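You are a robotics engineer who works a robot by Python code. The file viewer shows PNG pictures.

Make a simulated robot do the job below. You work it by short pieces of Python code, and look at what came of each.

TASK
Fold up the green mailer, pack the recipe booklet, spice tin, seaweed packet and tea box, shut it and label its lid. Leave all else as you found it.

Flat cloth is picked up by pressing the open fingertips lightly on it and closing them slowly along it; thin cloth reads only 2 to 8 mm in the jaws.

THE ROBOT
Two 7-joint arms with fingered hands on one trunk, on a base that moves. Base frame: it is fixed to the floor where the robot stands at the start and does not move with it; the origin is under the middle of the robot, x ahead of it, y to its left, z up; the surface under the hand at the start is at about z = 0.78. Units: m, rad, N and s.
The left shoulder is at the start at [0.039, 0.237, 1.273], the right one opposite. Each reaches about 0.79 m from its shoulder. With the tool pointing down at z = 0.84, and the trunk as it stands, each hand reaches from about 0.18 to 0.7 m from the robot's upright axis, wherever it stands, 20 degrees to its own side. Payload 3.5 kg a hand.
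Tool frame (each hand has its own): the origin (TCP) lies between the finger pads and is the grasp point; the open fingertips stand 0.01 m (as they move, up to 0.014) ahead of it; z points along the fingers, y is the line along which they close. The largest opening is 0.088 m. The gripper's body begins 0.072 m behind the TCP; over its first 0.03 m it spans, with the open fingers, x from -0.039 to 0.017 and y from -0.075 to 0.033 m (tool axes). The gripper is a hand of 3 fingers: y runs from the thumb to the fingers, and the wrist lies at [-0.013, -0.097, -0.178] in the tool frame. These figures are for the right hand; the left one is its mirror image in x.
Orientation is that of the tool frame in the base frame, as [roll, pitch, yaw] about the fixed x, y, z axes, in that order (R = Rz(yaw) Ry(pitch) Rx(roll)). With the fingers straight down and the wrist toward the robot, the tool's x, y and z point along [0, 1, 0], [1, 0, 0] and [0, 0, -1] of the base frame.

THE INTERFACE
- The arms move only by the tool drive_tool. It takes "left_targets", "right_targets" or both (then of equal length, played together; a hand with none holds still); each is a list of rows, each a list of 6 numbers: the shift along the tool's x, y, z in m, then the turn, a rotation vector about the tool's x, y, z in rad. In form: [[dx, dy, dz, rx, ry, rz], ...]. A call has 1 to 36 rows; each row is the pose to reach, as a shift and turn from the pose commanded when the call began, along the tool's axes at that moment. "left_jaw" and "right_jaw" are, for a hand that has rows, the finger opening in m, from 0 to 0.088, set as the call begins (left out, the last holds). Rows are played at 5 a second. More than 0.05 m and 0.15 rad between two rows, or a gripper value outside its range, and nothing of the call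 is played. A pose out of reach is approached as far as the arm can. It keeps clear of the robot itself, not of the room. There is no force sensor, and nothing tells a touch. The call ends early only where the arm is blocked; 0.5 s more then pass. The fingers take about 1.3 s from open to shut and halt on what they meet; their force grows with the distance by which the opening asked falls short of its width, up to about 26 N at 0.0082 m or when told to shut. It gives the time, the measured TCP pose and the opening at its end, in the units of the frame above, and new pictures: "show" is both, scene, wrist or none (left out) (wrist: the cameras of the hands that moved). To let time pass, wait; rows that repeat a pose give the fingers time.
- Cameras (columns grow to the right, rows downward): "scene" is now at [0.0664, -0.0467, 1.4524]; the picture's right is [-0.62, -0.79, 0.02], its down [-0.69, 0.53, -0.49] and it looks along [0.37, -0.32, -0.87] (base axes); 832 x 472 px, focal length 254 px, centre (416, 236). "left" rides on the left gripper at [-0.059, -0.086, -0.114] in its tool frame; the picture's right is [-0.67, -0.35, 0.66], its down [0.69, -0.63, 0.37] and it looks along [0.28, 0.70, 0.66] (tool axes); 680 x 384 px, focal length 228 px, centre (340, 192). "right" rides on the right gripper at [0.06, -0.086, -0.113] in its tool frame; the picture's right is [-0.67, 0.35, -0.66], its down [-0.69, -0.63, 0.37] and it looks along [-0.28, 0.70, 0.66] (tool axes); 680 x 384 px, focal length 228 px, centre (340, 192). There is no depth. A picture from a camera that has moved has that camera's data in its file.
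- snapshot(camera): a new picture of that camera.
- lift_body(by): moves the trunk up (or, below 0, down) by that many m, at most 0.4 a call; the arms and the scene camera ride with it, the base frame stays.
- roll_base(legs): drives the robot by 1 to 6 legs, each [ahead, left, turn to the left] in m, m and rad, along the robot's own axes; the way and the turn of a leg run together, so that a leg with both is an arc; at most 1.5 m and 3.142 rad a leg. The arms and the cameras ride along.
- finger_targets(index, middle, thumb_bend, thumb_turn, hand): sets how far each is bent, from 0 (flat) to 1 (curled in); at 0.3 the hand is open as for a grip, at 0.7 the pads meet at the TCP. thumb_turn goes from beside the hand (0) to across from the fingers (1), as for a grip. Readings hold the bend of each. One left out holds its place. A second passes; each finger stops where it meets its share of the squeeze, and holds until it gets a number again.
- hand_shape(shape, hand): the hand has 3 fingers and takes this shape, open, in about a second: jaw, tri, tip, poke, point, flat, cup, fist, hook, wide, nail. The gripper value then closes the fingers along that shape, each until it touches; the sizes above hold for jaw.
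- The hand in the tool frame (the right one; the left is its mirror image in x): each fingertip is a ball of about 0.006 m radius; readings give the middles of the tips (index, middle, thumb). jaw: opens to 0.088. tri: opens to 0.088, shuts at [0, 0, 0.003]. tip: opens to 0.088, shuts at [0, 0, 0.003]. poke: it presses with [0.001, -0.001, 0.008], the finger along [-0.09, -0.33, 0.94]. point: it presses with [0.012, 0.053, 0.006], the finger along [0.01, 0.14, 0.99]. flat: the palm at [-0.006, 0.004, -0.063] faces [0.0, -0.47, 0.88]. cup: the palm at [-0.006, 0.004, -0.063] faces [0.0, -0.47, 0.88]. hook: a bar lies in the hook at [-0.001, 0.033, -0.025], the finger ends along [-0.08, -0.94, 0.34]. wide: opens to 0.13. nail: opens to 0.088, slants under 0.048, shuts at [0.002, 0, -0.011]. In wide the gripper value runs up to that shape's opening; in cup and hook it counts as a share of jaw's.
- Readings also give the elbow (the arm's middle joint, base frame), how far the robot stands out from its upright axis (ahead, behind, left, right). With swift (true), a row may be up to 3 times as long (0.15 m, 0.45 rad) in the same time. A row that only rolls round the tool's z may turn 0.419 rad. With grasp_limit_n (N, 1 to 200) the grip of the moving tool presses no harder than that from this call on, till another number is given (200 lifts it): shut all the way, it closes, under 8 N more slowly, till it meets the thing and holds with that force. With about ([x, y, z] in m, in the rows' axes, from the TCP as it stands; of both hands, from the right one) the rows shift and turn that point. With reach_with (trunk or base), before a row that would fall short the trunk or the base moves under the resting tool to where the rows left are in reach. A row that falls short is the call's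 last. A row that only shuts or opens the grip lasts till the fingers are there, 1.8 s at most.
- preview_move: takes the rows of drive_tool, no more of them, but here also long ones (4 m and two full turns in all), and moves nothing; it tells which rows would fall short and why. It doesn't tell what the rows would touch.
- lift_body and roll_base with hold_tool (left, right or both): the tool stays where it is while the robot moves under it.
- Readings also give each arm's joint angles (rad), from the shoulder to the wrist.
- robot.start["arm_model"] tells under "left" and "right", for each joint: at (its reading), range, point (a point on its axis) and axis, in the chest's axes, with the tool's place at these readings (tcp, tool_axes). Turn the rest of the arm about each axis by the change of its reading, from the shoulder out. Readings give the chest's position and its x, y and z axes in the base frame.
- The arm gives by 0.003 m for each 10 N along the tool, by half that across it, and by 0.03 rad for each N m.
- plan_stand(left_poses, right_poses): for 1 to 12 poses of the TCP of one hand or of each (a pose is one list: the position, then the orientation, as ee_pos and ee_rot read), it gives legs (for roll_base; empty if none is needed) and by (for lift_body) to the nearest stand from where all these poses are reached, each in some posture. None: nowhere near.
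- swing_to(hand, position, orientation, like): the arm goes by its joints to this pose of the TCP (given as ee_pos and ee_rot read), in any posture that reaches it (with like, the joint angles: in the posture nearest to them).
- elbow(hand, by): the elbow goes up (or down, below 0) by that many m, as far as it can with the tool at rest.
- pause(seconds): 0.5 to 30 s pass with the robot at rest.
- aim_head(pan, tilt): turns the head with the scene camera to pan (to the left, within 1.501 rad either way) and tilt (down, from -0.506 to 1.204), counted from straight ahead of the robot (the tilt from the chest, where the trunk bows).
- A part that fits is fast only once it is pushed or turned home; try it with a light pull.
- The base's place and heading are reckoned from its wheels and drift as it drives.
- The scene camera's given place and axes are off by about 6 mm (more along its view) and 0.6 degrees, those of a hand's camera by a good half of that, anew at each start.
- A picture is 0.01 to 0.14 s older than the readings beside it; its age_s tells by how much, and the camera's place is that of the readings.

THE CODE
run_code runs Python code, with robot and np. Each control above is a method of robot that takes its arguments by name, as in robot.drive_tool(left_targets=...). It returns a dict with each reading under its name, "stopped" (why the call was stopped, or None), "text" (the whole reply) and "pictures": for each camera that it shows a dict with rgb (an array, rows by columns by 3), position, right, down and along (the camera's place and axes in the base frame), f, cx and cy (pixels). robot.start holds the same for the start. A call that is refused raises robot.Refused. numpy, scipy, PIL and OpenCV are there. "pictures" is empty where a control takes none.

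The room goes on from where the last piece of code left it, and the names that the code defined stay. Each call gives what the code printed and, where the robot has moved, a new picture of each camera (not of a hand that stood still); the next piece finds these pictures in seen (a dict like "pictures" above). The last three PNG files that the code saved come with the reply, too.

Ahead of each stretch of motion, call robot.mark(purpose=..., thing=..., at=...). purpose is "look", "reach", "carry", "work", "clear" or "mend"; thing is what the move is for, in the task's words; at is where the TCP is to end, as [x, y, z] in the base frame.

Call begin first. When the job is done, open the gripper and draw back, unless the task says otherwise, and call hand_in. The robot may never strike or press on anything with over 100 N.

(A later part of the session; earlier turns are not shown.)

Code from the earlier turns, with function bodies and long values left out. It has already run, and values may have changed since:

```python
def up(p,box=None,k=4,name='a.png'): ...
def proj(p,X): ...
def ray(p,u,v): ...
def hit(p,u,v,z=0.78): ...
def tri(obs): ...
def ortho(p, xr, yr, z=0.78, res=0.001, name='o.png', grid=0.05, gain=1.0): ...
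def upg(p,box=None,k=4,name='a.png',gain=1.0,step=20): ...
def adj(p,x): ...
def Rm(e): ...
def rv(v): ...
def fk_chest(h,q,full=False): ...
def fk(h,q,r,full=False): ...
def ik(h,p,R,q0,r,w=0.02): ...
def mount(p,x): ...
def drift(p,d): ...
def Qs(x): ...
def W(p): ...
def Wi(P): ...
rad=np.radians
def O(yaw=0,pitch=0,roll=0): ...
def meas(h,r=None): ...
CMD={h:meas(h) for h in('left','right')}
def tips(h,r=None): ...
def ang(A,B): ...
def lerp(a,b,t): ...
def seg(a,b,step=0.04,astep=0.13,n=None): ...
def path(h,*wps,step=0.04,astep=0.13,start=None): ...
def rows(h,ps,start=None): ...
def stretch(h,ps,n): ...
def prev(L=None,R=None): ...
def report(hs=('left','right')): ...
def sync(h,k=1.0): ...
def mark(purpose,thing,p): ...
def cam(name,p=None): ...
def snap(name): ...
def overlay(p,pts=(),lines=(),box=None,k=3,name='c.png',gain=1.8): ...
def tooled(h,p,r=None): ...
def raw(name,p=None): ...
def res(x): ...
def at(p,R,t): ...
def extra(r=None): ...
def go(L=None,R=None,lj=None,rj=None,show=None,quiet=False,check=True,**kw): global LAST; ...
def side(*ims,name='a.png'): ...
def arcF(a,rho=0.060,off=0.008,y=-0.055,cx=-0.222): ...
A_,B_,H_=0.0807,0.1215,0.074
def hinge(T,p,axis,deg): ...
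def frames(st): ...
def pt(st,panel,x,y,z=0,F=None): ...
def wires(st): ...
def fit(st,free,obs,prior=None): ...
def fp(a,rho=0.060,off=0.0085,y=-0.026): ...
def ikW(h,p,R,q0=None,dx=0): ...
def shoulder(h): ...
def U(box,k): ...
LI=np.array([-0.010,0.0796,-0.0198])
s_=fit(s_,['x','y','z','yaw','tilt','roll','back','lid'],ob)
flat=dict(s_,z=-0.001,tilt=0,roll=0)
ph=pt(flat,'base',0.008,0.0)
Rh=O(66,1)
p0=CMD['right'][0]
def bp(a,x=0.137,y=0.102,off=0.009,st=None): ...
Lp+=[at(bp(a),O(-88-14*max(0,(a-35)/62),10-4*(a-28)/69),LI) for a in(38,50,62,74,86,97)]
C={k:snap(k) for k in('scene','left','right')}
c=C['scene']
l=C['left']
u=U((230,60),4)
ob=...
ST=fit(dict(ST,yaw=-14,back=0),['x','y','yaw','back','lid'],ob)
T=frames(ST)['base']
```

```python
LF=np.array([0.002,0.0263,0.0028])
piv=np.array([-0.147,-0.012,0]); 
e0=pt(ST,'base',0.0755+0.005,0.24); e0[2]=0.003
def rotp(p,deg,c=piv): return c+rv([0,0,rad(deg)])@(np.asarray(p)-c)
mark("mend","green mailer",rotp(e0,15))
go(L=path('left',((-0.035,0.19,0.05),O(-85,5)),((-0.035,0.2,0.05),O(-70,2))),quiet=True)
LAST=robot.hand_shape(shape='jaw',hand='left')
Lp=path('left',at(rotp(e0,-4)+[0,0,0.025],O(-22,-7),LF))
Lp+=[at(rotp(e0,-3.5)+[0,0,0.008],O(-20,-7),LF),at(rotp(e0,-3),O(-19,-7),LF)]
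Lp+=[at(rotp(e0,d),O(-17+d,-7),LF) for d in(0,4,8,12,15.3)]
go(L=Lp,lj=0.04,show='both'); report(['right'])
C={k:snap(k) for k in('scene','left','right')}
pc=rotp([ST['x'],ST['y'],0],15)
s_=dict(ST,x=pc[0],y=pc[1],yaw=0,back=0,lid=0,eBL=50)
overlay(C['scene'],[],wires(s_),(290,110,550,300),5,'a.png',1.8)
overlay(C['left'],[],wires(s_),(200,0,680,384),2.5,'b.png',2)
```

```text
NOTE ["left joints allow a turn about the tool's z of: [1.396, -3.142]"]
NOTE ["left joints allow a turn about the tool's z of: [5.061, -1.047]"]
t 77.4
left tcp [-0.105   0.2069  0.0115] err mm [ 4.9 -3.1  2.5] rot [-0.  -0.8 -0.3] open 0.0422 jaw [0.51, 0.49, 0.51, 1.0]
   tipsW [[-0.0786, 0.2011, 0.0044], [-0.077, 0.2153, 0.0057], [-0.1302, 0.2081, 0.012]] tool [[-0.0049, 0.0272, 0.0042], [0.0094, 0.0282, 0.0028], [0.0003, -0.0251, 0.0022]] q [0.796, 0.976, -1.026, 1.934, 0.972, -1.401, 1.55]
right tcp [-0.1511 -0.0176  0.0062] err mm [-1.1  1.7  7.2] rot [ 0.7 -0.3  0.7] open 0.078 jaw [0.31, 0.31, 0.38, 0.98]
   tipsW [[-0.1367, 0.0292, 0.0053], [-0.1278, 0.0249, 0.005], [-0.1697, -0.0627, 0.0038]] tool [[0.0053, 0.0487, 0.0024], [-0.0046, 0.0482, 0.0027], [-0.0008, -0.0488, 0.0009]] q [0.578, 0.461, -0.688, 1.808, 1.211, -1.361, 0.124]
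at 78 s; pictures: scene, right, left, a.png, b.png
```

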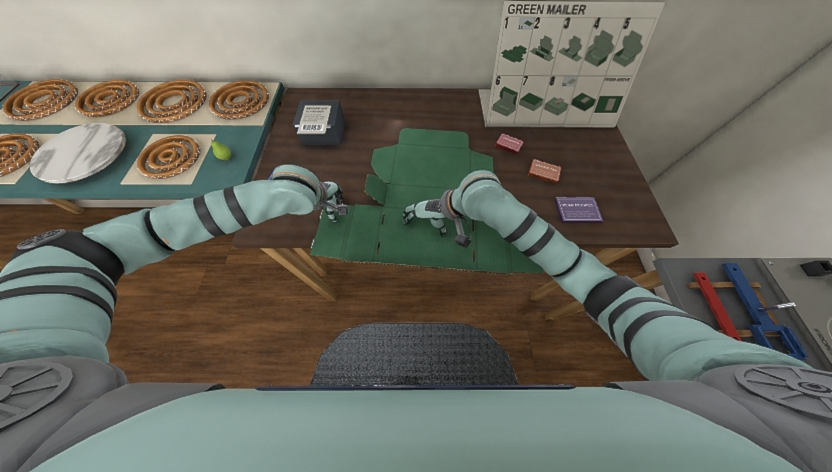

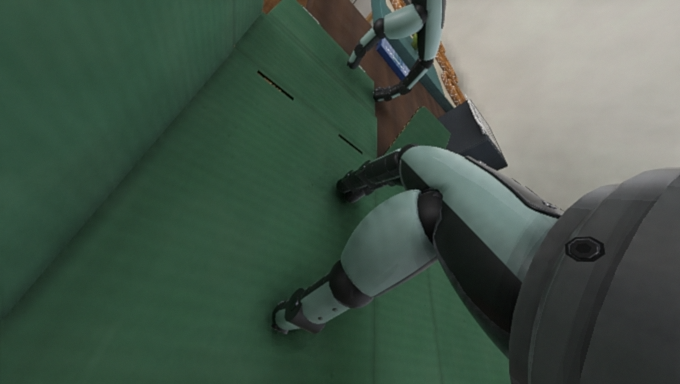

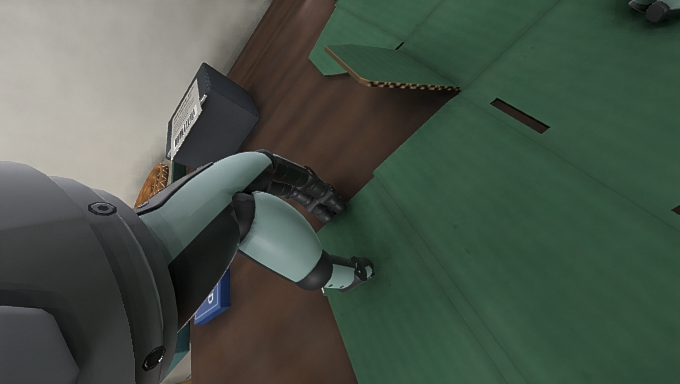

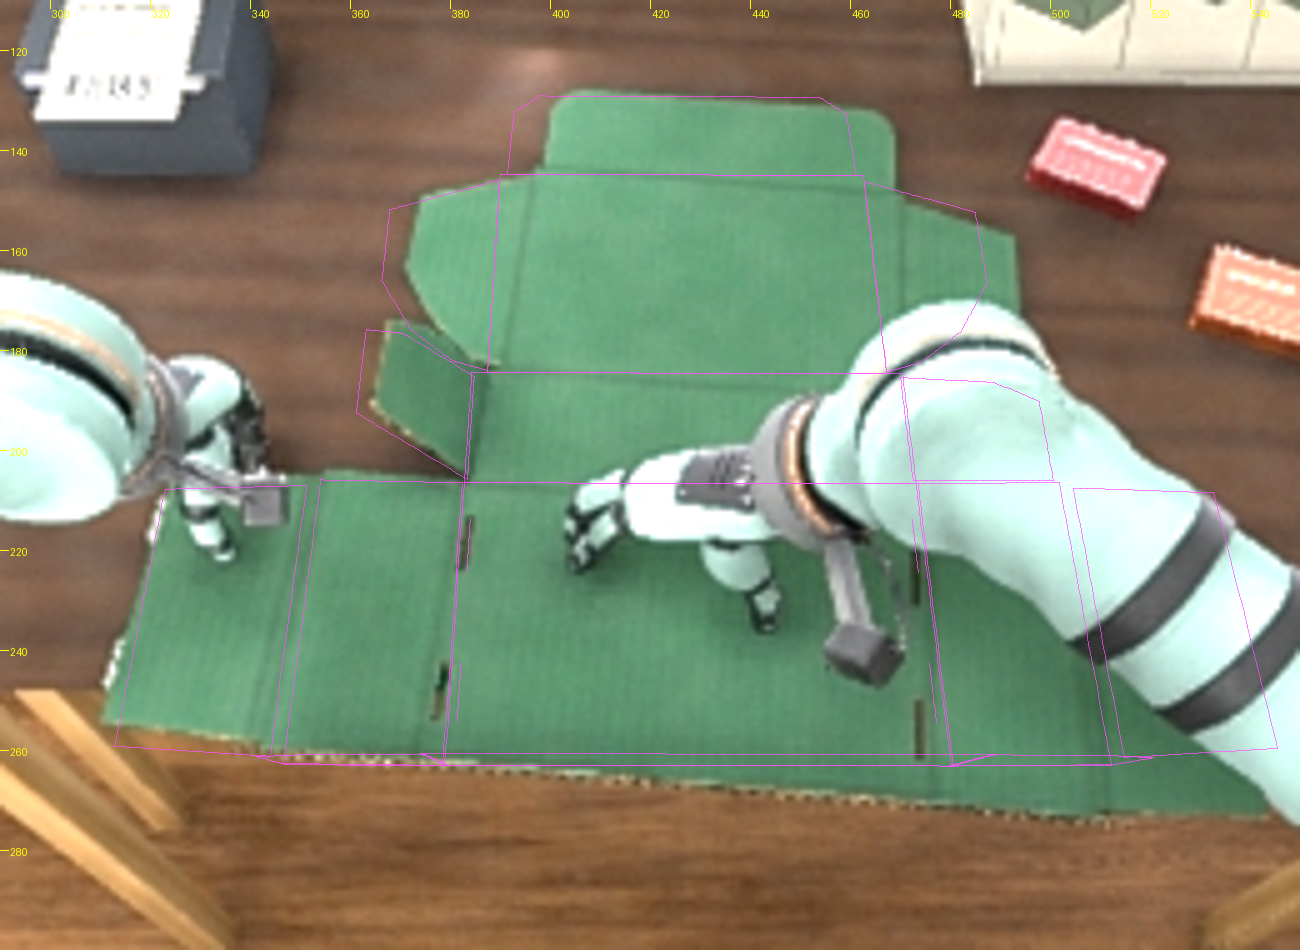

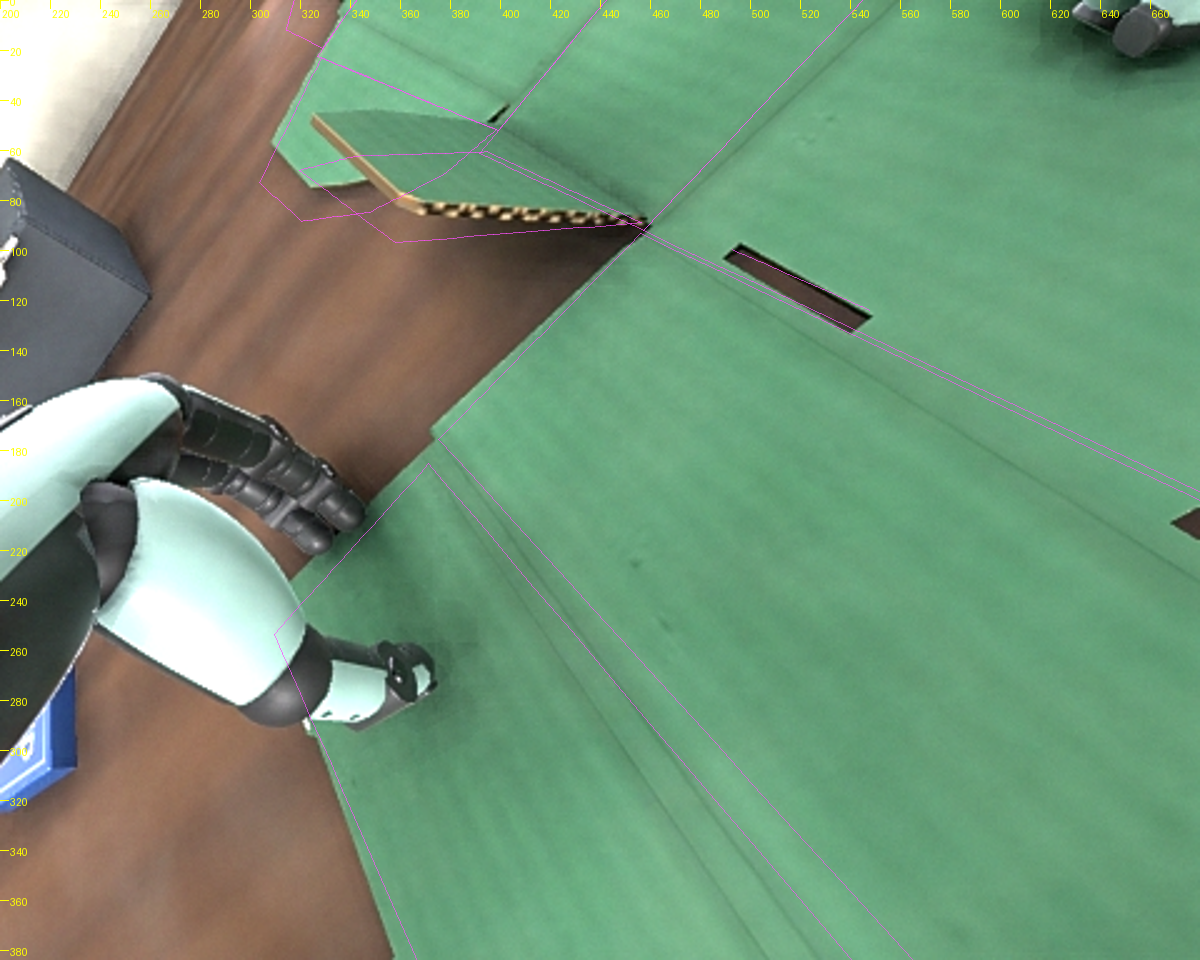

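```python
c=C['scene']; l=C['left']; u=U((290,110),5); v=U((200,0),2.5)
ob=[(c,u(896,190),'lid',.308,-.1125),(c,u(532,167),'lid',.308,.1125),(c,u(1015,237),'dR',.278,-.178),(c,u(420,197),'dL',.278,.178),(c,u(102,721),'iL',-.073,.279),
(c,u(466,541),'base',.042,.117),(c,u(916,578),'base',.042,-.117),(c,u(440,691),'base',-.042,.117),(c,u(920,729),'base',-.042,-.117),(c,u(387,322),'eBL',.136,.196),(c,u(371,402),'eBL',.085,.196),
(l,v(797,288),'base',.042,.117),(l,v(430,431),'sL',A_,.198),(l,v(316,115),'eBL',.136,.196),(l,v(408,197),'eBL',.085,.196),(l,v(271,143),'dL',.278,.178),(l,v(652,222),'base',A_,B_)]
ST=fit(s_,['x','y','yaw','eBL'],ob)
print(pt(ST,'base',0,0),pt(ST,'eBL',.125,.178))
```

```text
{'x': -0.174, 'y': -0.0242, 'yaw': -4.5708, 'eBL': 55.3084} res [ 0.4  2.1  0.   2.1 -1.3  1.4 -0.1  1.9 -0.7  0.5  0.   1.3 -0.1  0.3  0.6  0.6 -0.1  0.1  0.3 -0.1  0.1 -0.1 -0.  -1.3  2.  -2.5 -0.6  1.2 -3.4 -1.9  3.2
  3.3  0.4  1.8]
[-0.174  -0.0242 -0.001 ] [-0.0372  0.1184  0.0467]
at 78 s; pictures: none, as the robot has not moved
```

```python
JT=np.array([0,-0.050,0.001]); JF=np.array([-0.002,0.0495,0.003])
Rt=O(8,14)
mark("mend","green mailer",at((-0.2365,-0.26,-0.004),Rt,JT)[0])
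p0=CMD['right'][0]
Rq=path('right',(p0+[0,0,0.03],None),(p0+[-0.02,-0.1,0.07],O(50,4)),at((-0.275,-0.262,0.03),Rt,JT),at((-0.29,-0.26,0.0),Rt,JT))
Rq+=[at((x,-0.26,-0.004),Rt,JT) for x in(-0.281,-0.268,-0.255,-0.244,-0.2365)]
Lp=[at((-0.074,0.21,0.004),CMD['left'][1],LF)]*len(Rq)
for i,(p,R) in enumerate(Rq): print(i,np.round(p+R@JT,3),np.round(p+R@[0.06,-0.086,-0.113],3))
```

```text
0 [-0.17  -0.065  0.027] [-0.241 -0.075  0.14 ]
1 [-0.181 -0.096  0.04 ] [-0.253 -0.102  0.152]
2 [-0.192 -0.127  0.052] [-0.265 -0.127  0.164]
3 [-0.202 -0.157  0.065] [-0.276 -0.153  0.176]
4 [-0.216 -0.176  0.059] [-0.292 -0.163  0.168]
5 [-0.229 -0.194  0.053] [-0.306 -0.174  0.161]
6 [-0.242 -0.211  0.047] [-0.318 -0.183  0.153]
7 [-0.253 -0.228  0.041] [-0.329 -0.193  0.146]
8 [-0.265 -0.245  0.036] [-0.338 -0.202  0.139]
9 [-0.275 -0.262  0.03 ] [-0.345 -0.211  0.132]
10 [-0.29 -0.26  0.  ] [-0.36  -0.209  0.102]
11 [-0.281 -0.26  -0.004] [-0.351 -0.209  0.098]
12 [-0.268 -0.26  -0.004] [-0.338 -0.209  0.098]
13 [-0.255 -0.26  -0.004] [-0.325 -0.209  0.098]
14 [-0.244 -0.26  -0.004] [-0.314 -0.209  0.098]
15 [-0.236 -0.26  -0.004] [-0.307 -0.209  0.098]
at 78 s; pictures: none, as the robot has not moved
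```

```python
go(L=Lp[:1],quiet=True)
go(R=Rq,show='both'); report(['left'])
C={k:snap(k) for k in('scene','left','right')}
s_=dict(ST,x=-0.156,y=-0.024,yaw=0)
overlay(C['scene'],[],wires(s_),(290,110,560,300),5,'a.png',1.8)
overlay(C['left'],[],wires(s_),(200,0,680,384),2.5,'b.png',2)
```

```text
NOTE ["left joints allow a turn about the tool's z of: [4.887, -1.047]"]
NOTE ["right joints allow a turn about the tool's z of: [0.873, -5.934]"]
t 84.8
right tcp [-0.1883 -0.2532  0.0074] err mm [ 0.4  0.1 -1.7] rot [ 0.1  0.5 -0. ] open 0.0819 jaw [0.31, 0.3, 0.29, 0.97]
   tipsW [[-0.1416, -0.2413, 0.0165], [-0.1387, -0.2559, 0.0159], [-0.2366, -0.2604, -0.0056]] tool [[0.0053, 0.0487, 0.0024], [-0.0095, 0.0494, 0.0031], [-0.0004, -0.0506, 0.0012]] q [-0.169, 0.565, -0.171, 2.236, 0.522, -1.094, 0.646]
left tcp [-0.0985  0.2072  0.0092] err mm [ 1.3 -1.5 -0.8] rot [-0.1  0.  -0.2] open 0.0407 jaw [0.52, 0.52, 0.51, 1.0]
   tipsW [[-0.0732, 0.2015, 0.0026], [-0.0722, 0.2153, 0.003], [-0.1237, 0.2084, 0.0101]] tool [[-0.0049, 0.0261, 0.0034], [0.0089, 0.0266, 0.003], [0.0003, -0.0251, 0.0022]] q [0.812, 0.96, -1.026, 1.895, 0.997, -1.396, 1.527]
at 85 s; pictures: scene, right, left, a.png, b.png
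```

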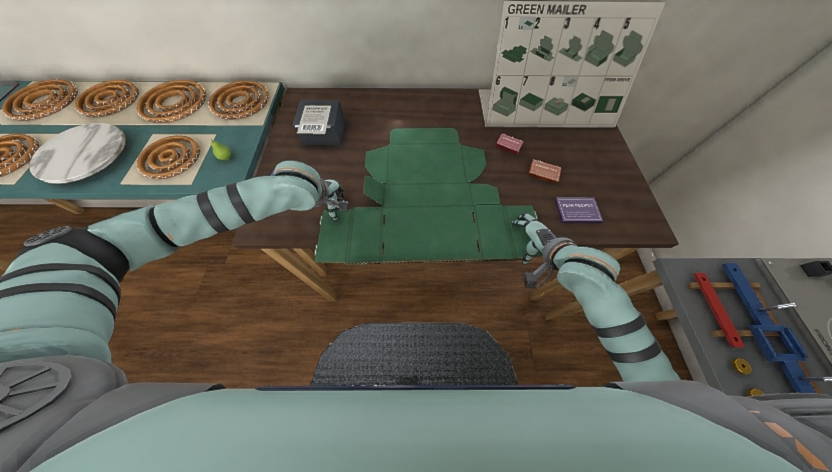

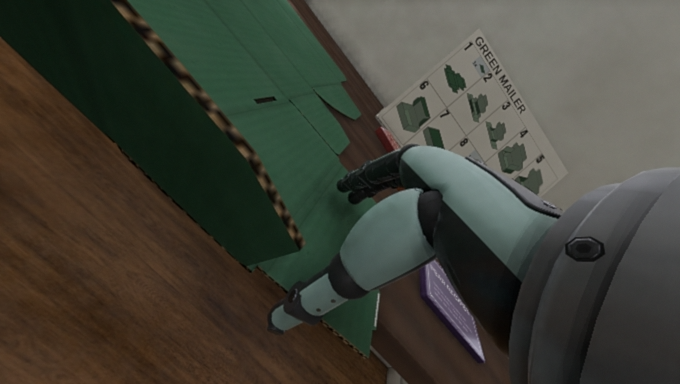

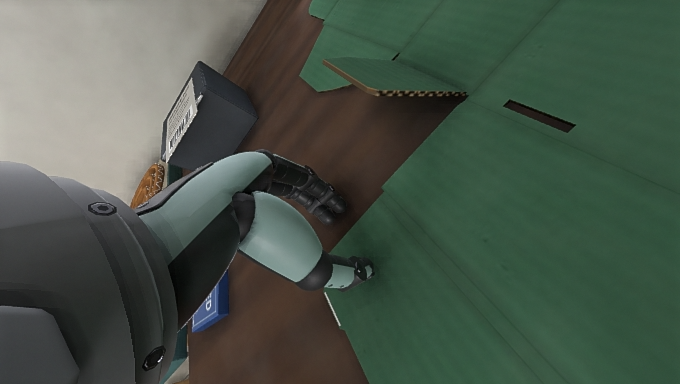

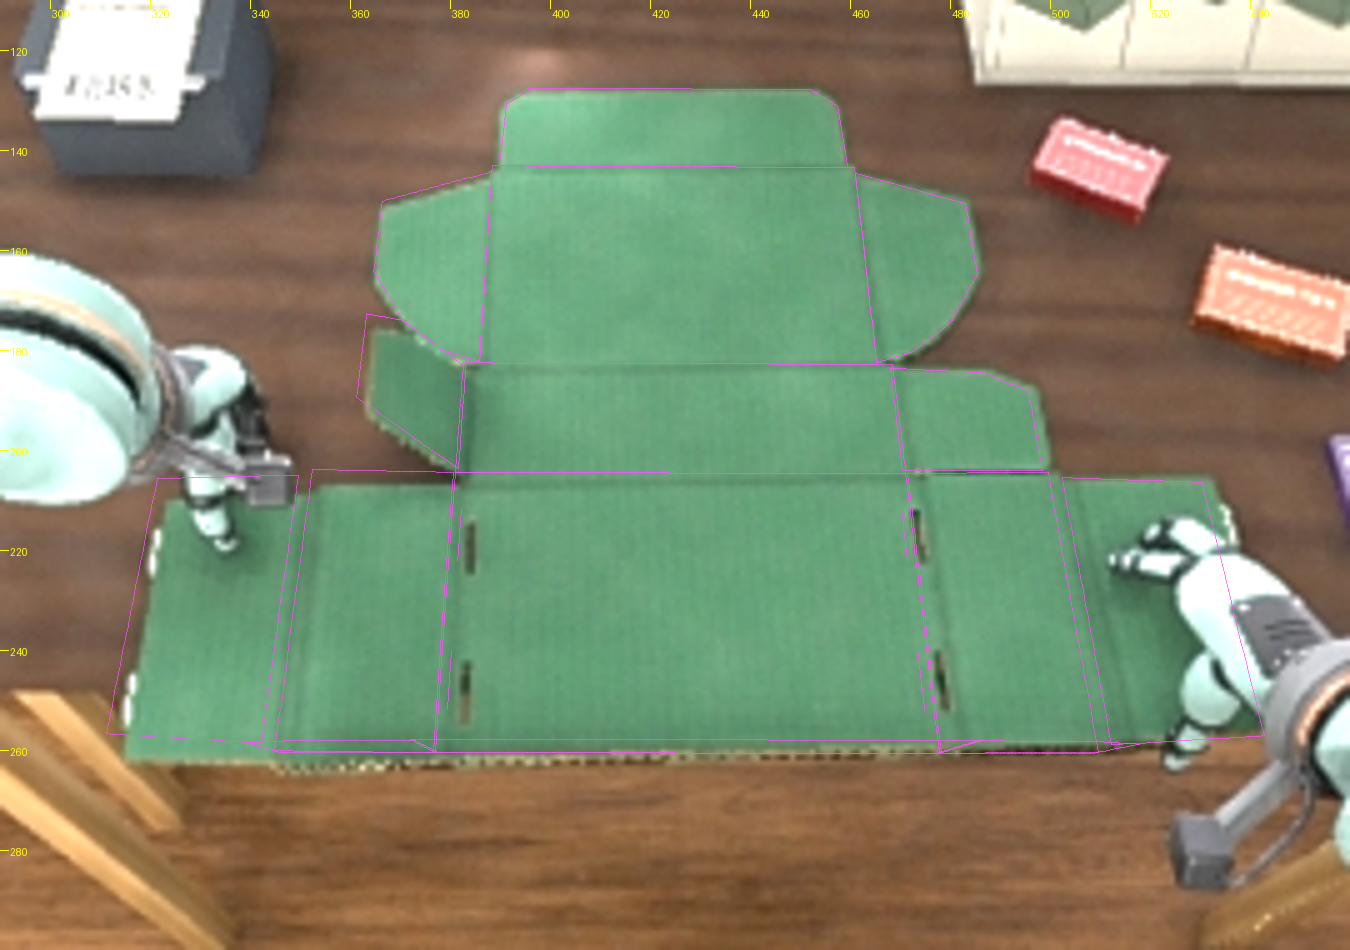

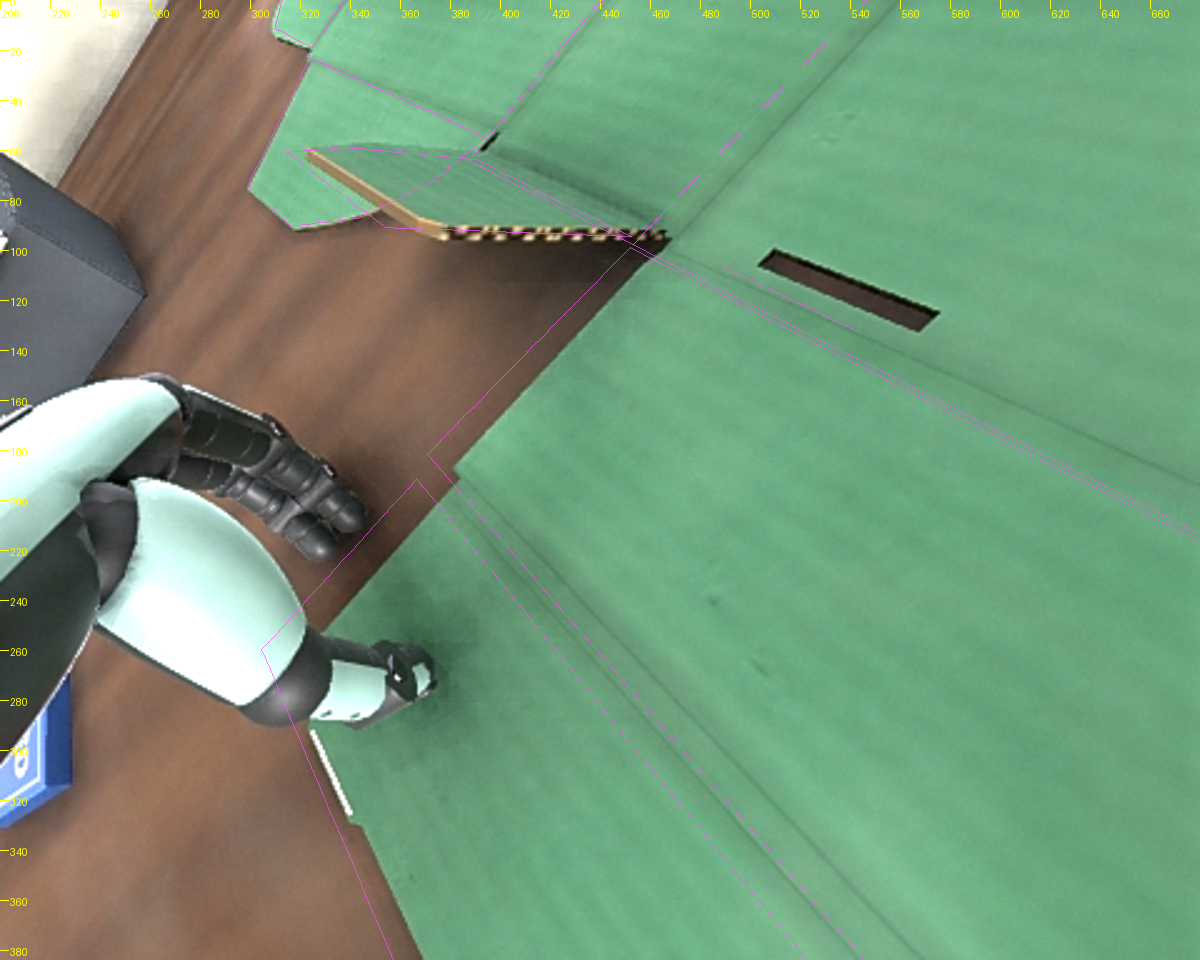

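```python
c=C['scene']; l=C['left']; u=U((290,110),5); v=U((200,0),2.5)
ob=[(c,u(854,167),'lid',.308,-.1125),(c,u(489,172),'lid',.308,.1125),(c,u(965,201),'dR',.278,-.178),(c,u(380,208),'dL',.278,.178),(c,u(124,761),'iL',-.073,.279),(c,u(1211,478),'iR',.073,-.279),
(c,u(470,546),'base',.042,.117),(c,u(919,536),'base',.042,-.117),(c,u(465,692),'base',-.042,.117),(c,u(941,680),'base',-.042,-.117),(c,u(371,331),'eBL',.136,.196),
(l,v(848,290),'base',.042,.117),(l,v(453,468),'sL',A_,.198),(l,v(310,151),'eBL',.136,.196),(l,v(427,219),'eBL',.085,.196),(l,v(247,188),'dL',.278,.178),(l,v(668,236),'base',A_,B_)]
ST=fit(dict(s_,x=-0.16,y=-0.031,yaw=1),['x','y','yaw','eBL'],ob)
sync('right',0.6)
def ep(a,g): return pt(dict(ST,back=a,eBL=g),'eBL',0.120,0.177,-0.001)
ph=pt(ST,'base',0.025,-0.04); ph[2]=0; Rh=O(78,1,-7)
Re=O(-89,15)
mark("reach","green mailer",ep(0,75))
p0=CMD['right'][0]
Rq=path('right',(p0+[-0.006,0,0.05],O(15,10)),(ph+[-0.02,-0.1,0.075],O(55,3,-4)),(ph+[0,0,0.04],Rh),(ph+[0,0,0.015],Rh),(ph+[0,0,-0.001],Rh,0.006))
p0=CMD['left'][0]
Lp=path('left',(p0+[0.003,0,0.05],O(-10,-3)),(ep(0,75)+[-0.02,0.05,0.06],O(-65,10)),(ep(0,75)+[0,0.012,0.04],Re),(ep(0,75),Re,0.02))
go(L=Lp,R=Rq,lj=0.08,show='both')
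C={k:snap(k) for k in('scene','left','right')}
overlay(C['left'],[ep(0,75)],wires(ST),(200,60,560,384),3,'b.png',2)
```

```text
{'x': -0.1601, 'y': -0.0315, 'yaw': 1.728, 'eBL': 55.4733} res [-0.4  0.3 -0.   0.6 -0.2  0.3 -0.1  1.  -0.3 -0.6 -0.2 -0.5  0.1  0.1 -0.5  0.   0.3  0.3 -0.4  0.3  0.2 -0.7 -0.9 -0.4  2.3 -1.9 -0.4 -0.3 -2.2 -0.2  2.5
  2.1  2.   1.7]
NOTE ["left joints allow a turn about the tool's z of: [1.222, -0.698]", "right joints allow a turn about the tool's z of: [1.571, -4.014]"]
t 88.7
left tcp [-0.0437  0.1058  0.0502] err mm [ 0.5 -1.9 -3.6] rot [ 0.1  0.1 -0.2] open 0.081 jaw [0.33, 0.33, 0.33, 0.98]
   tipsW [[-0.0483, 0.0605, 0.0588], [-0.0338, 0.0609, 0.06], [-0.0449, 0.1503, 0.0361]] tool [[-0.0053, 0.0459, 0.0034], [0.0092, 0.0461, 0.0021], [-0.0005, -0.0466, 0.0022]] q [0.991, 0.712, -0.908, 1.218, 2.299, -1.199, -0.935]
right tcp [-0.1347 -0.0695  0.0056] err mm [-0.8  1.2  6.6] rot [ 0.4 -0.7  0. ] open 0.0853 jaw [0.31, 0.31, 0.27, 0.97]
   tipsW [[-0.1294, -0.0208, 0.0039], [-0.1157, -0.0232, 0.0062], [-0.1459, -0.1212, 0.0037]] tool [[0.0053, 0.0487, 0.0024], [-0.0088, 0.0492, 0.0019], [0.0003, -0.0529, 0.0004]] q [0.571, 0.597, -0.656, 1.803, 1.349, -1.293, -0.227]
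at 89 s; pictures: scene, right, left, b.png
```

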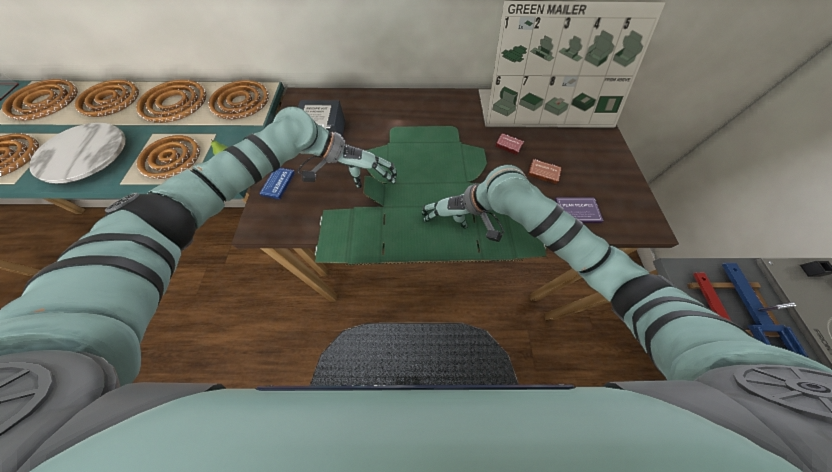

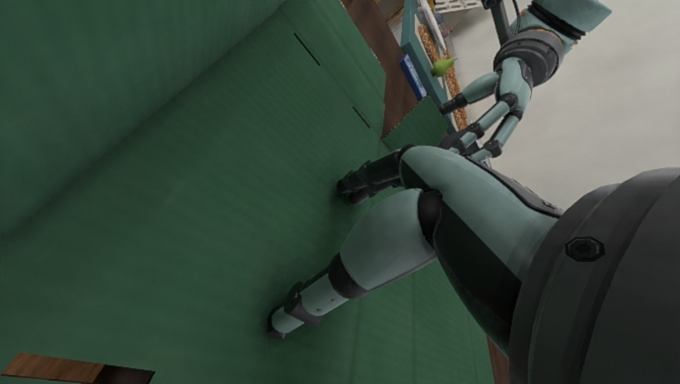

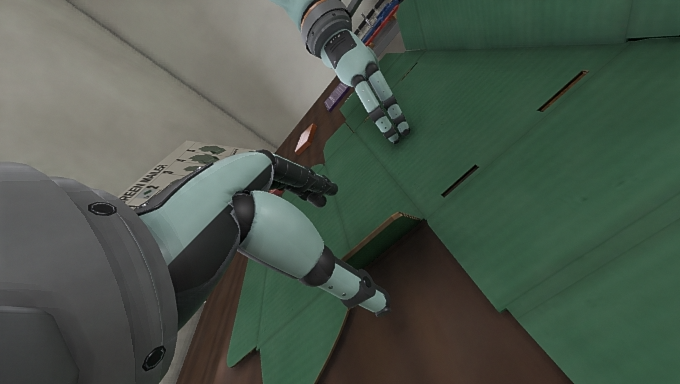

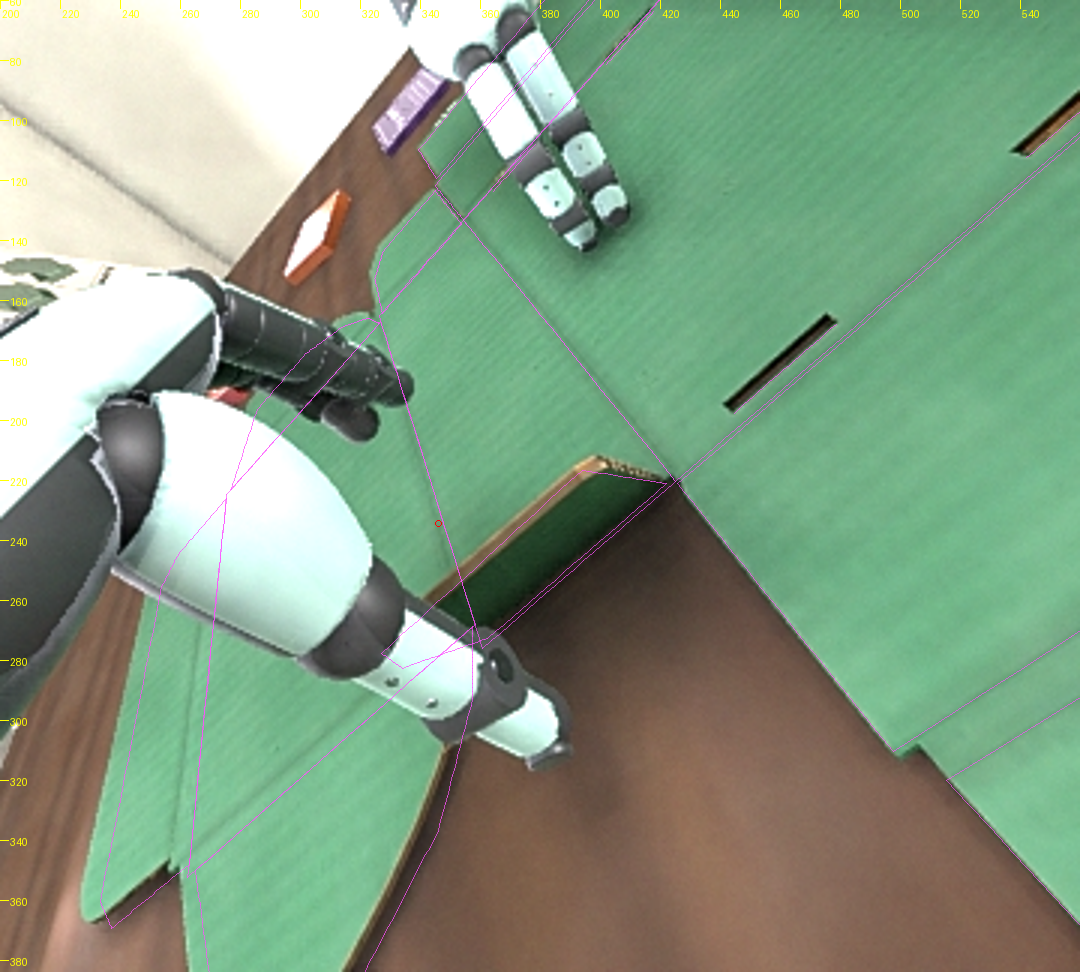

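```python
sync('left',0.85)
mark("work","green mailer",ep(90,85))
go(L=[(ep(0,78),O(-89,12))],lj=0.0,quiet=True)
go(L=[(ep(0,80),O(-89,10))]*2,quiet=True); report(['left'])
al=[4,12,24,36,48,60,72,82,90]
go(L=[(ep(a,80+5*min(1,a/30)),O(-89,10-5*min(1,a/30),24*a/90)) for a in al],show='both'); report(['right'])
C={k:snap(k) for k in('scene','left','right')}
overlay(C['scene'],tips('left'),wires(dict(ST,back=90,eBL=85)),(270,60,570,290),4,'a.png',1.6)
```

```text
NOTE ["left joints allow a turn about the tool's z of: [1.222, -0.698]"]
NOTE ["left joints allow a turn about the tool's z of: [1.222, -0.698]"]
left tcp [-0.0441  0.1046  0.0556] err mm [0.  1.6 0.6] rot [ 0.1 -0.2 -0.1] open 0.0181 jaw [0.62, 0.65, 0.59, 1.0]
   tipsW [[-0.049, 0.0892, 0.0551], [-0.0356, 0.0922, 0.054], [-0.0441, 0.1227, 0.0492]] tool [[-0.0052, 0.015, 0.0031], [0.0082, 0.012, 0.0038], [0.0002, -0.0189, 0.0032]] q [1.04, 0.728, -0.96, 1.257, 2.229, -1.19, -0.838]
NOTE ["left joints allow a turn about the tool's z of: [5.061, -1.745]"]
t 93.6
left tcp [-0.1448  0.0944  0.0504] err mm [-4.9 -0.7 12.1] rot [-0.1 -0.9  0.1] open 0.0001 jaw [0.71, 0.72, 0.68, 1.0]
   tipsW [[-0.1477, 0.093, 0.0452], [-0.1364, 0.0938, 0.0519], [-0.1427, 0.1026, 0.0483]] tool [[-0.0049, 0.0009, 0.0036], [0.0082, 0.0009, 0.0022], [0.0014, -0.0083, 0.0022]] q [0.764, 0.953, -1.009, 2.033, 1.166, -0.78, -0.304]
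right tcp [-0.1373 -0.0702  0.0072] err mm [-3.4  0.5  8.2] rot [ 0.  -0.8  0.2] open 0.0774 jaw [0.31, 0.29, 0.38, 0.98]
   tipsW [[-0.1311, -0.0211, 0.0055], [-0.116, -0.0224, 0.0067], [-0.1464, -0.1183, 0.0059]] tool [[0.0043, 0.0493, 0.0021], [-0.0108, 0.0511, 0.003], [-0.0009, -0.049, 0.0004]] q [0.578, 0.595, -0.66, 1.798, 1.354, -1.299, -0.229]
at 94 s; pictures: scene, right, left, a.png
```

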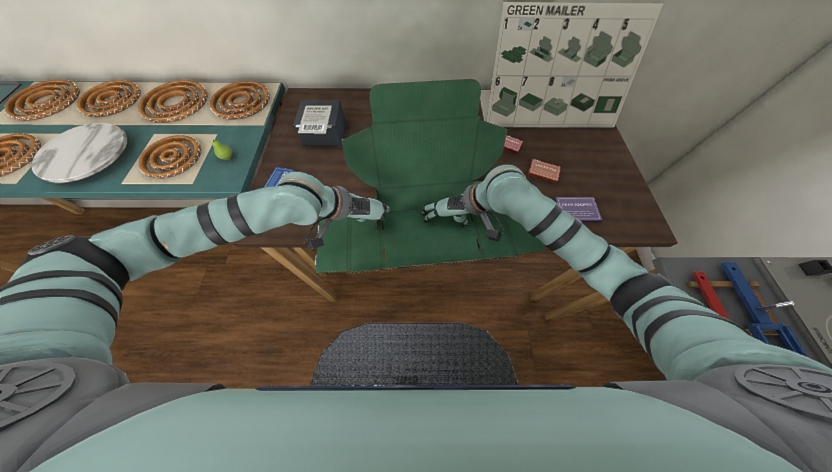

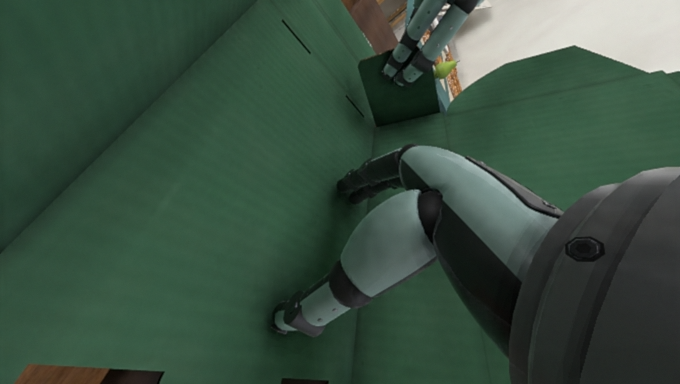

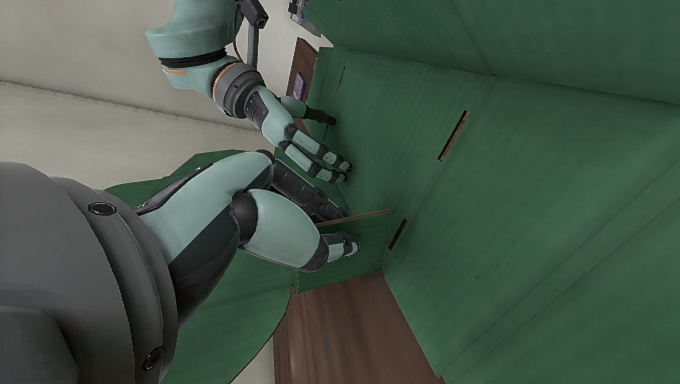

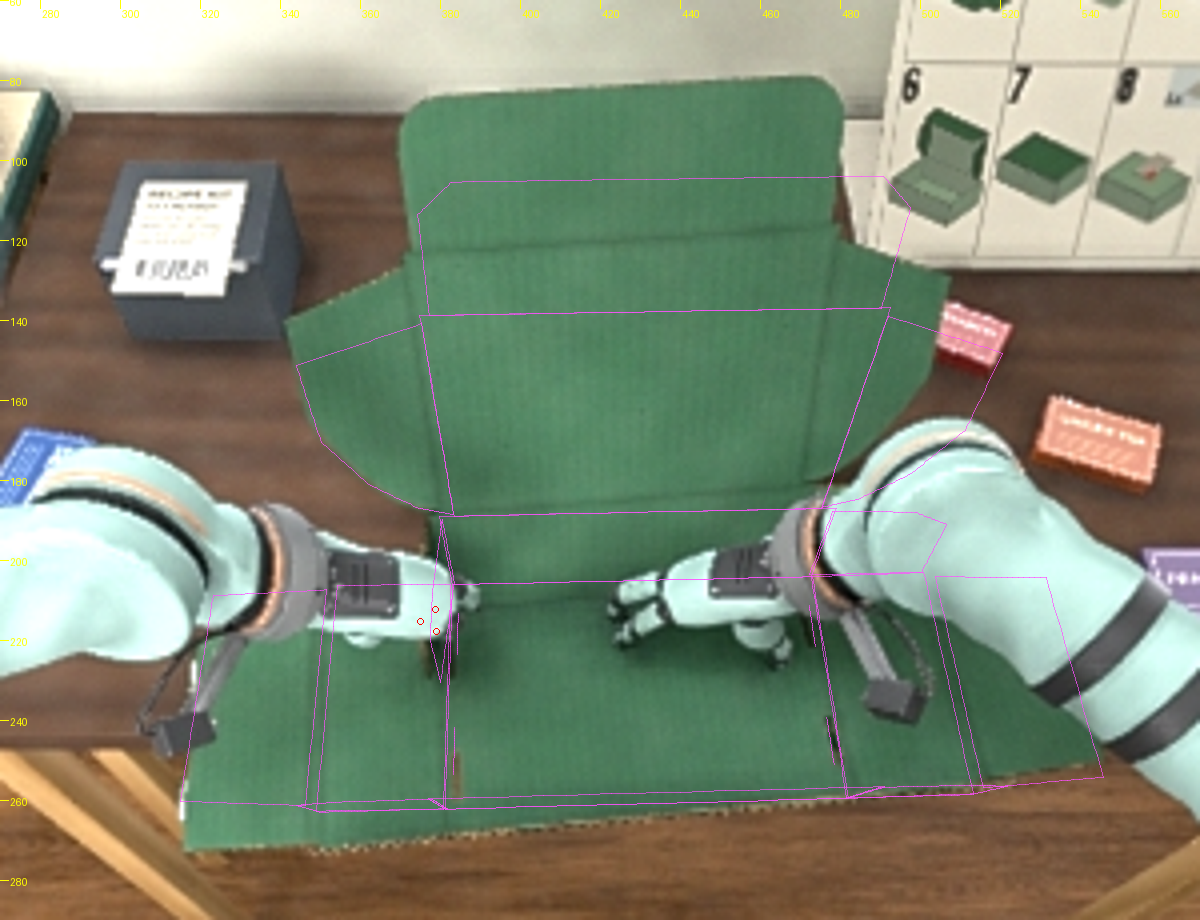

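```python
c=C['scene']; l=C['left']; r_=C['right']; u=U((270,60),4)
ob=[(c,u(838,226),'lid',.308,-.1125),(c,u(407,253),'lid',.308,.1125),(c,u(949,277),'dR',.278,-.178),(c,u(286,321),'dL',.278,.178),(c,u(183,851),'iL',-.073,.279),
(c,u(458,776),'base',-.042,.117),(c,u(833,739),'base',-.042,-.117),
(l,(397.5,235),'base',.042,.117),(l,(453.5,135),'base',-.042,.117),(l,(382,270),'base',A_,B_),(l,(298,292),'back',.1547,B_),(l,(391,211),'eBL',.085,.196),(l,(440,377),'sL',A_,.198),
(r_,(297,36),'base',-.042,.117),(r_,(354,107),'base',.042,.117),(r_,(375,127),'base',A_,B_),(r_,(445,112),'back',.1547,B_),(r_,(576,45),'dL',.278,.178),(r_,(358,61),'eBL',.085,.196)]
ST=fit(dict(ST,x=-0.17,yaw=4,back=75,eBL=85),['x','y','yaw','back','lid','eBL'],ob)
T=frames(ST)['eBL']; pe=T[0].T@(meas('left')[0]-T[1]); print(pe)
```

```text
{'x': -0.1699, 'y': -0.0314, 'yaw': 6.313, 'back': 71.3777, 'lid': 1.1488, 'eBL': 83.7484} res [ 0.1  1.3 -1.   2.2 -0.3  0.8  0.1  1.9  0.   0.2  0.2  0.6  0.4  0.5  1.3 -0.2  0.6  1.1  0.7  1.6 -0.3  3.7  2.1 -1.3 -4.  -1.6 -2.8  1.9 -0.3  0.2 -0.9
  1.2 -3.   1.2 -3.8  0.  -0.2  0.3]
[0.116  0.176  0.0038]
at 94 s; pictures: none, as the robot has not moved
```

```python
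def ep(a,g=84): return pt(dict(ST,back=a,eBL=g),'eBL',0.116,0.176,0.001)
Rl=CMD['left'][1]
mark("work","green mailer",ep(90))
go(L=[(ep(a),O(-86,5,24)) for a in(73,79,85,90)],show='both'); report(['right'])
C={k:snap(k) for k in('scene','left','right')}
overlay(C['scene'],tips('left'),wires(dict(ST,back=90)),(270,60,570,290),4,'a.png',1.6)
overlay(C['right'],tips('left'),wires(dict(ST,back=90)),(250,0,680,260),3,'b.png',2)
```

```text
NOTE ["left joints allow a turn about the tool's z of: [5.061, -1.571]"]
t 95.1
left tcp [-0.158   0.0977  0.0378] err mm [0.9 2.3 3.5] rot [ 0.  -0.9 -0.1] open 0.0001 jaw [0.71, 0.71, 0.68, 1.0]
   tipsW [[-0.1609, 0.0971, 0.0328], [-0.1495, 0.0962, 0.0382], [-0.1554, 0.1054, 0.0371]] tool [[-0.0048, 0.0, 0.0033], [0.0077, 0.0021, 0.0033], [0.0028, -0.0075, 0.0014]] q [0.682, 0.941, -0.981, 2.087, 1.025, -0.813, -0.187]
right tcp [-0.1351 -0.07    0.0057] err mm [-1.2  0.7  6.7] rot [-0.  -0.6  0.4] open 0.0763 jaw [0.32, 0.3, 0.38, 0.97]
   tipsW [[-0.1291, -0.0209, 0.004], [-0.1154, -0.0221, 0.0039], [-0.1464, -0.119, 0.0046]] tool [[0.0043, 0.0493, 0.0021], [-0.0092, 0.0509, 0.004], [0.0012, -0.0502, 0.0]] q [0.578, 0.599, -0.66, 1.801, 1.358, -1.3, -0.227]
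at 95 s; pictures: scene, left, a.png, b.png
```

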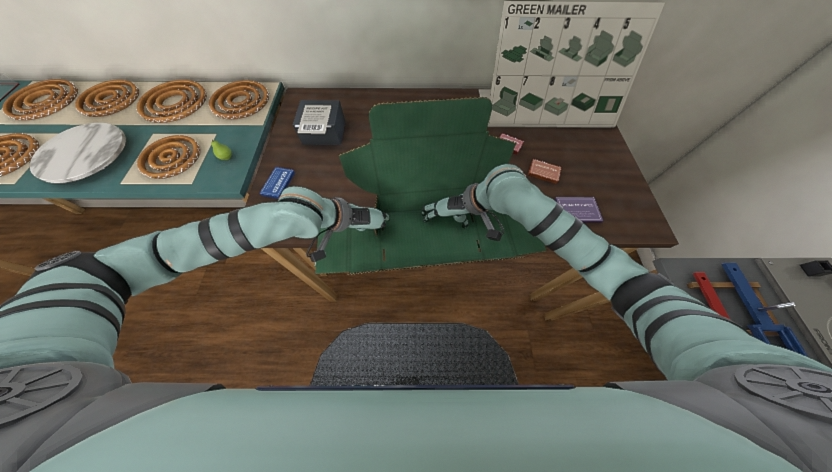

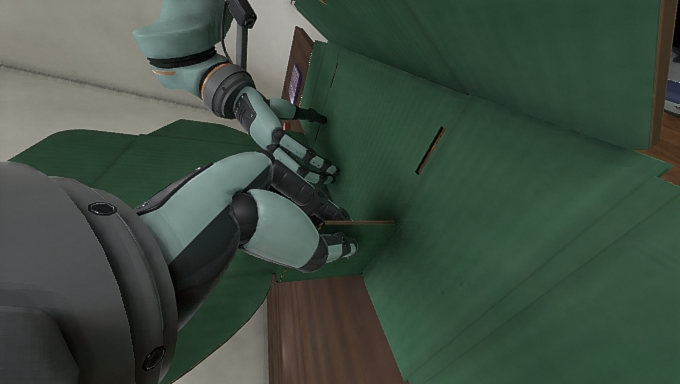

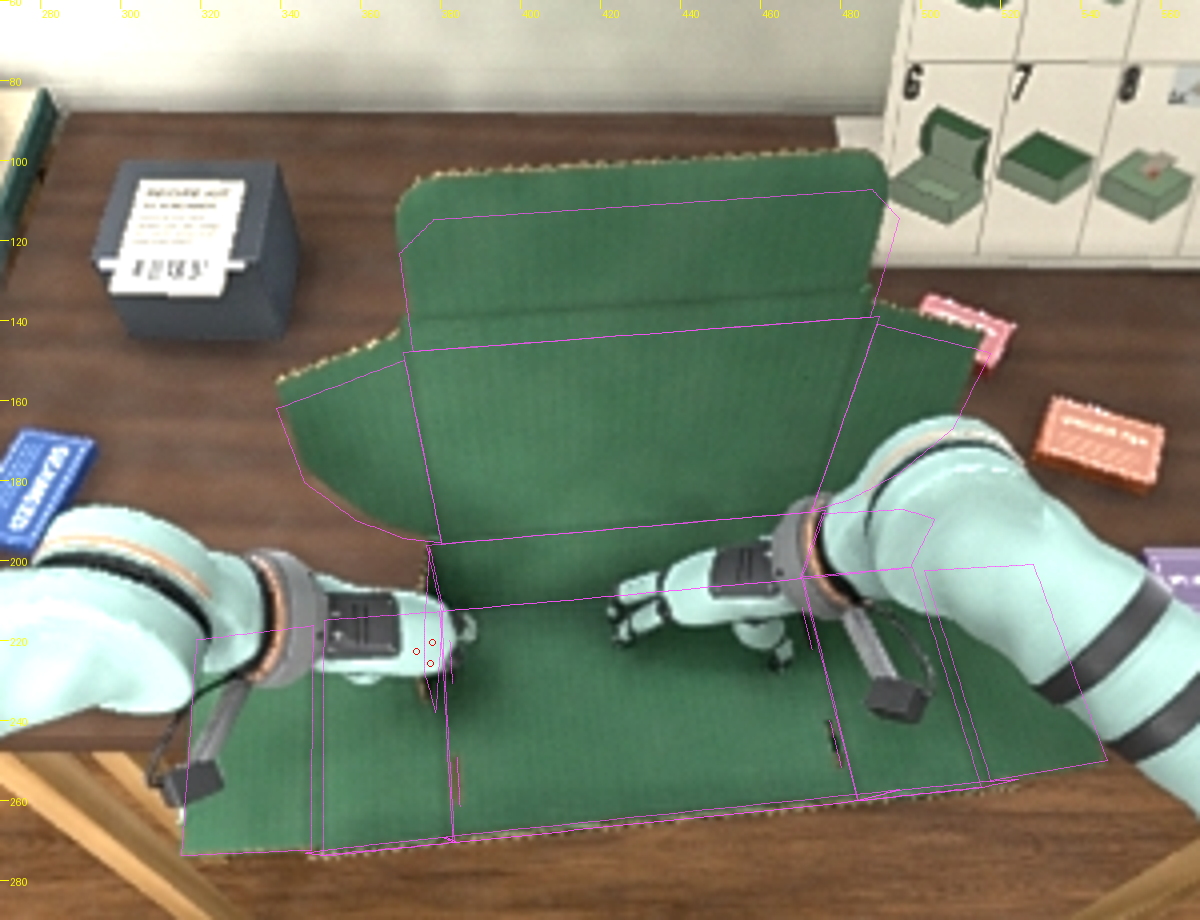

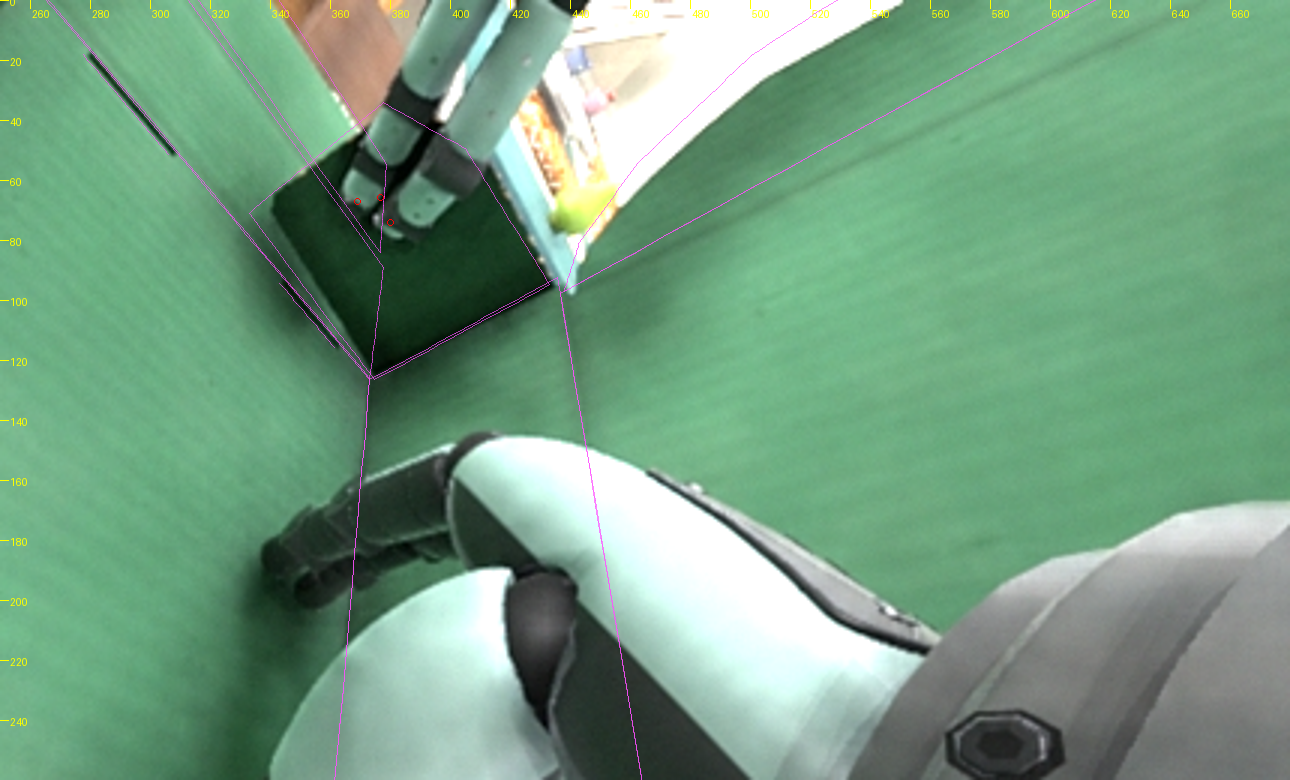

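```python
c=C['scene']; l=C['left']; r_=C['right']; u=U((270,60),4); v=U((250,0),3)
ob=[(c,u(868,287),'lid',.308,-.1125),(c,u(402,321),'lid',.308,.1125),(c,u(275,382),'dL',.278,.178),(c,u(181,855),'iL',-.073,.279),
(c,u(459,783),'base',-.042,.117),(c,u(833,740),'base',-.042,-.117),
(l,(431,150),'base',-.042,.117),(l,(363,273),'base',A_,B_),(l,(273,277),'back',.1547,B_),(l,(394,223),'eBL',.085,.196),(l,(406,381),'sL',A_,.198),
(r_,v(133,105),'base',-.042,.117),(r_,v(372,378),'base',A_,B_),(r_,v(556,283),'back',.1547,B_),(r_,v(272,208),'eBL',.085,.196)]
ST=fit(dict(ST,back=86),['x','y','yaw','back','lid','eBL'],ob)
T0=frames(ST)['eBL']; pm,Rm_=meas('left'); GP=(T0[0].T@(pm-T0[1]),T0[0].T@CMD['left'][1]); print(GP[0])
def held(a,g,st=None):
    T=frames(dict(st or ST,back=a,eBL=g))['eBL']; return (T[0]@GP[0]+T[1],T[0]@GP[1])
Lp=[held(a,g) for a,g in((86.5,90),(87,97),(87.5,104),(88,111),(88,118),(88.5,125),(89,131),(90.5,134))]
print([np.round(p,4).tolist() for p,R in Lp]); print(prev(L=Lp))
```

```text
{'x': -0.1703, 'y': -0.0325, 'yaw': 6.1795, 'back': 87.0931, 'lid': -2.6478, 'eBL': 81.4573} res [ 0.9 -0.1  0.7 -0.2  1.4 -0.   0.6  0.1  0.3 -0.3  1.1  1.2 -0.6  1.   0.1  2.4  5.8  6.5  3.9 -2.3 -3.  -2.3 -2.2  0.8 -0.9  1.2  2.   1.6 -2.8 -2.4]
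[0.1167 0.177  0.0003]
[[-0.1573, 0.0893, 0.0384], [-0.1564, 0.0824, 0.0379], [-0.1547, 0.0757, 0.0374], [-0.1522, 0.0693, 0.0368], [-0.1487, 0.0634, 0.0367], [-0.1447, 0.0579, 0.0362], [-0.1408, 0.0536, 0.0357], [-0.1395, 0.0515, 0.0346]]
every row is in reach
left fingertips at the last pose, as now bent (base frame): [[0.237, -0.267, 0.814], [0.246, -0.259, 0.821], [0.234, -0.257, 0.818]]
at 97 s; pictures: scene
```

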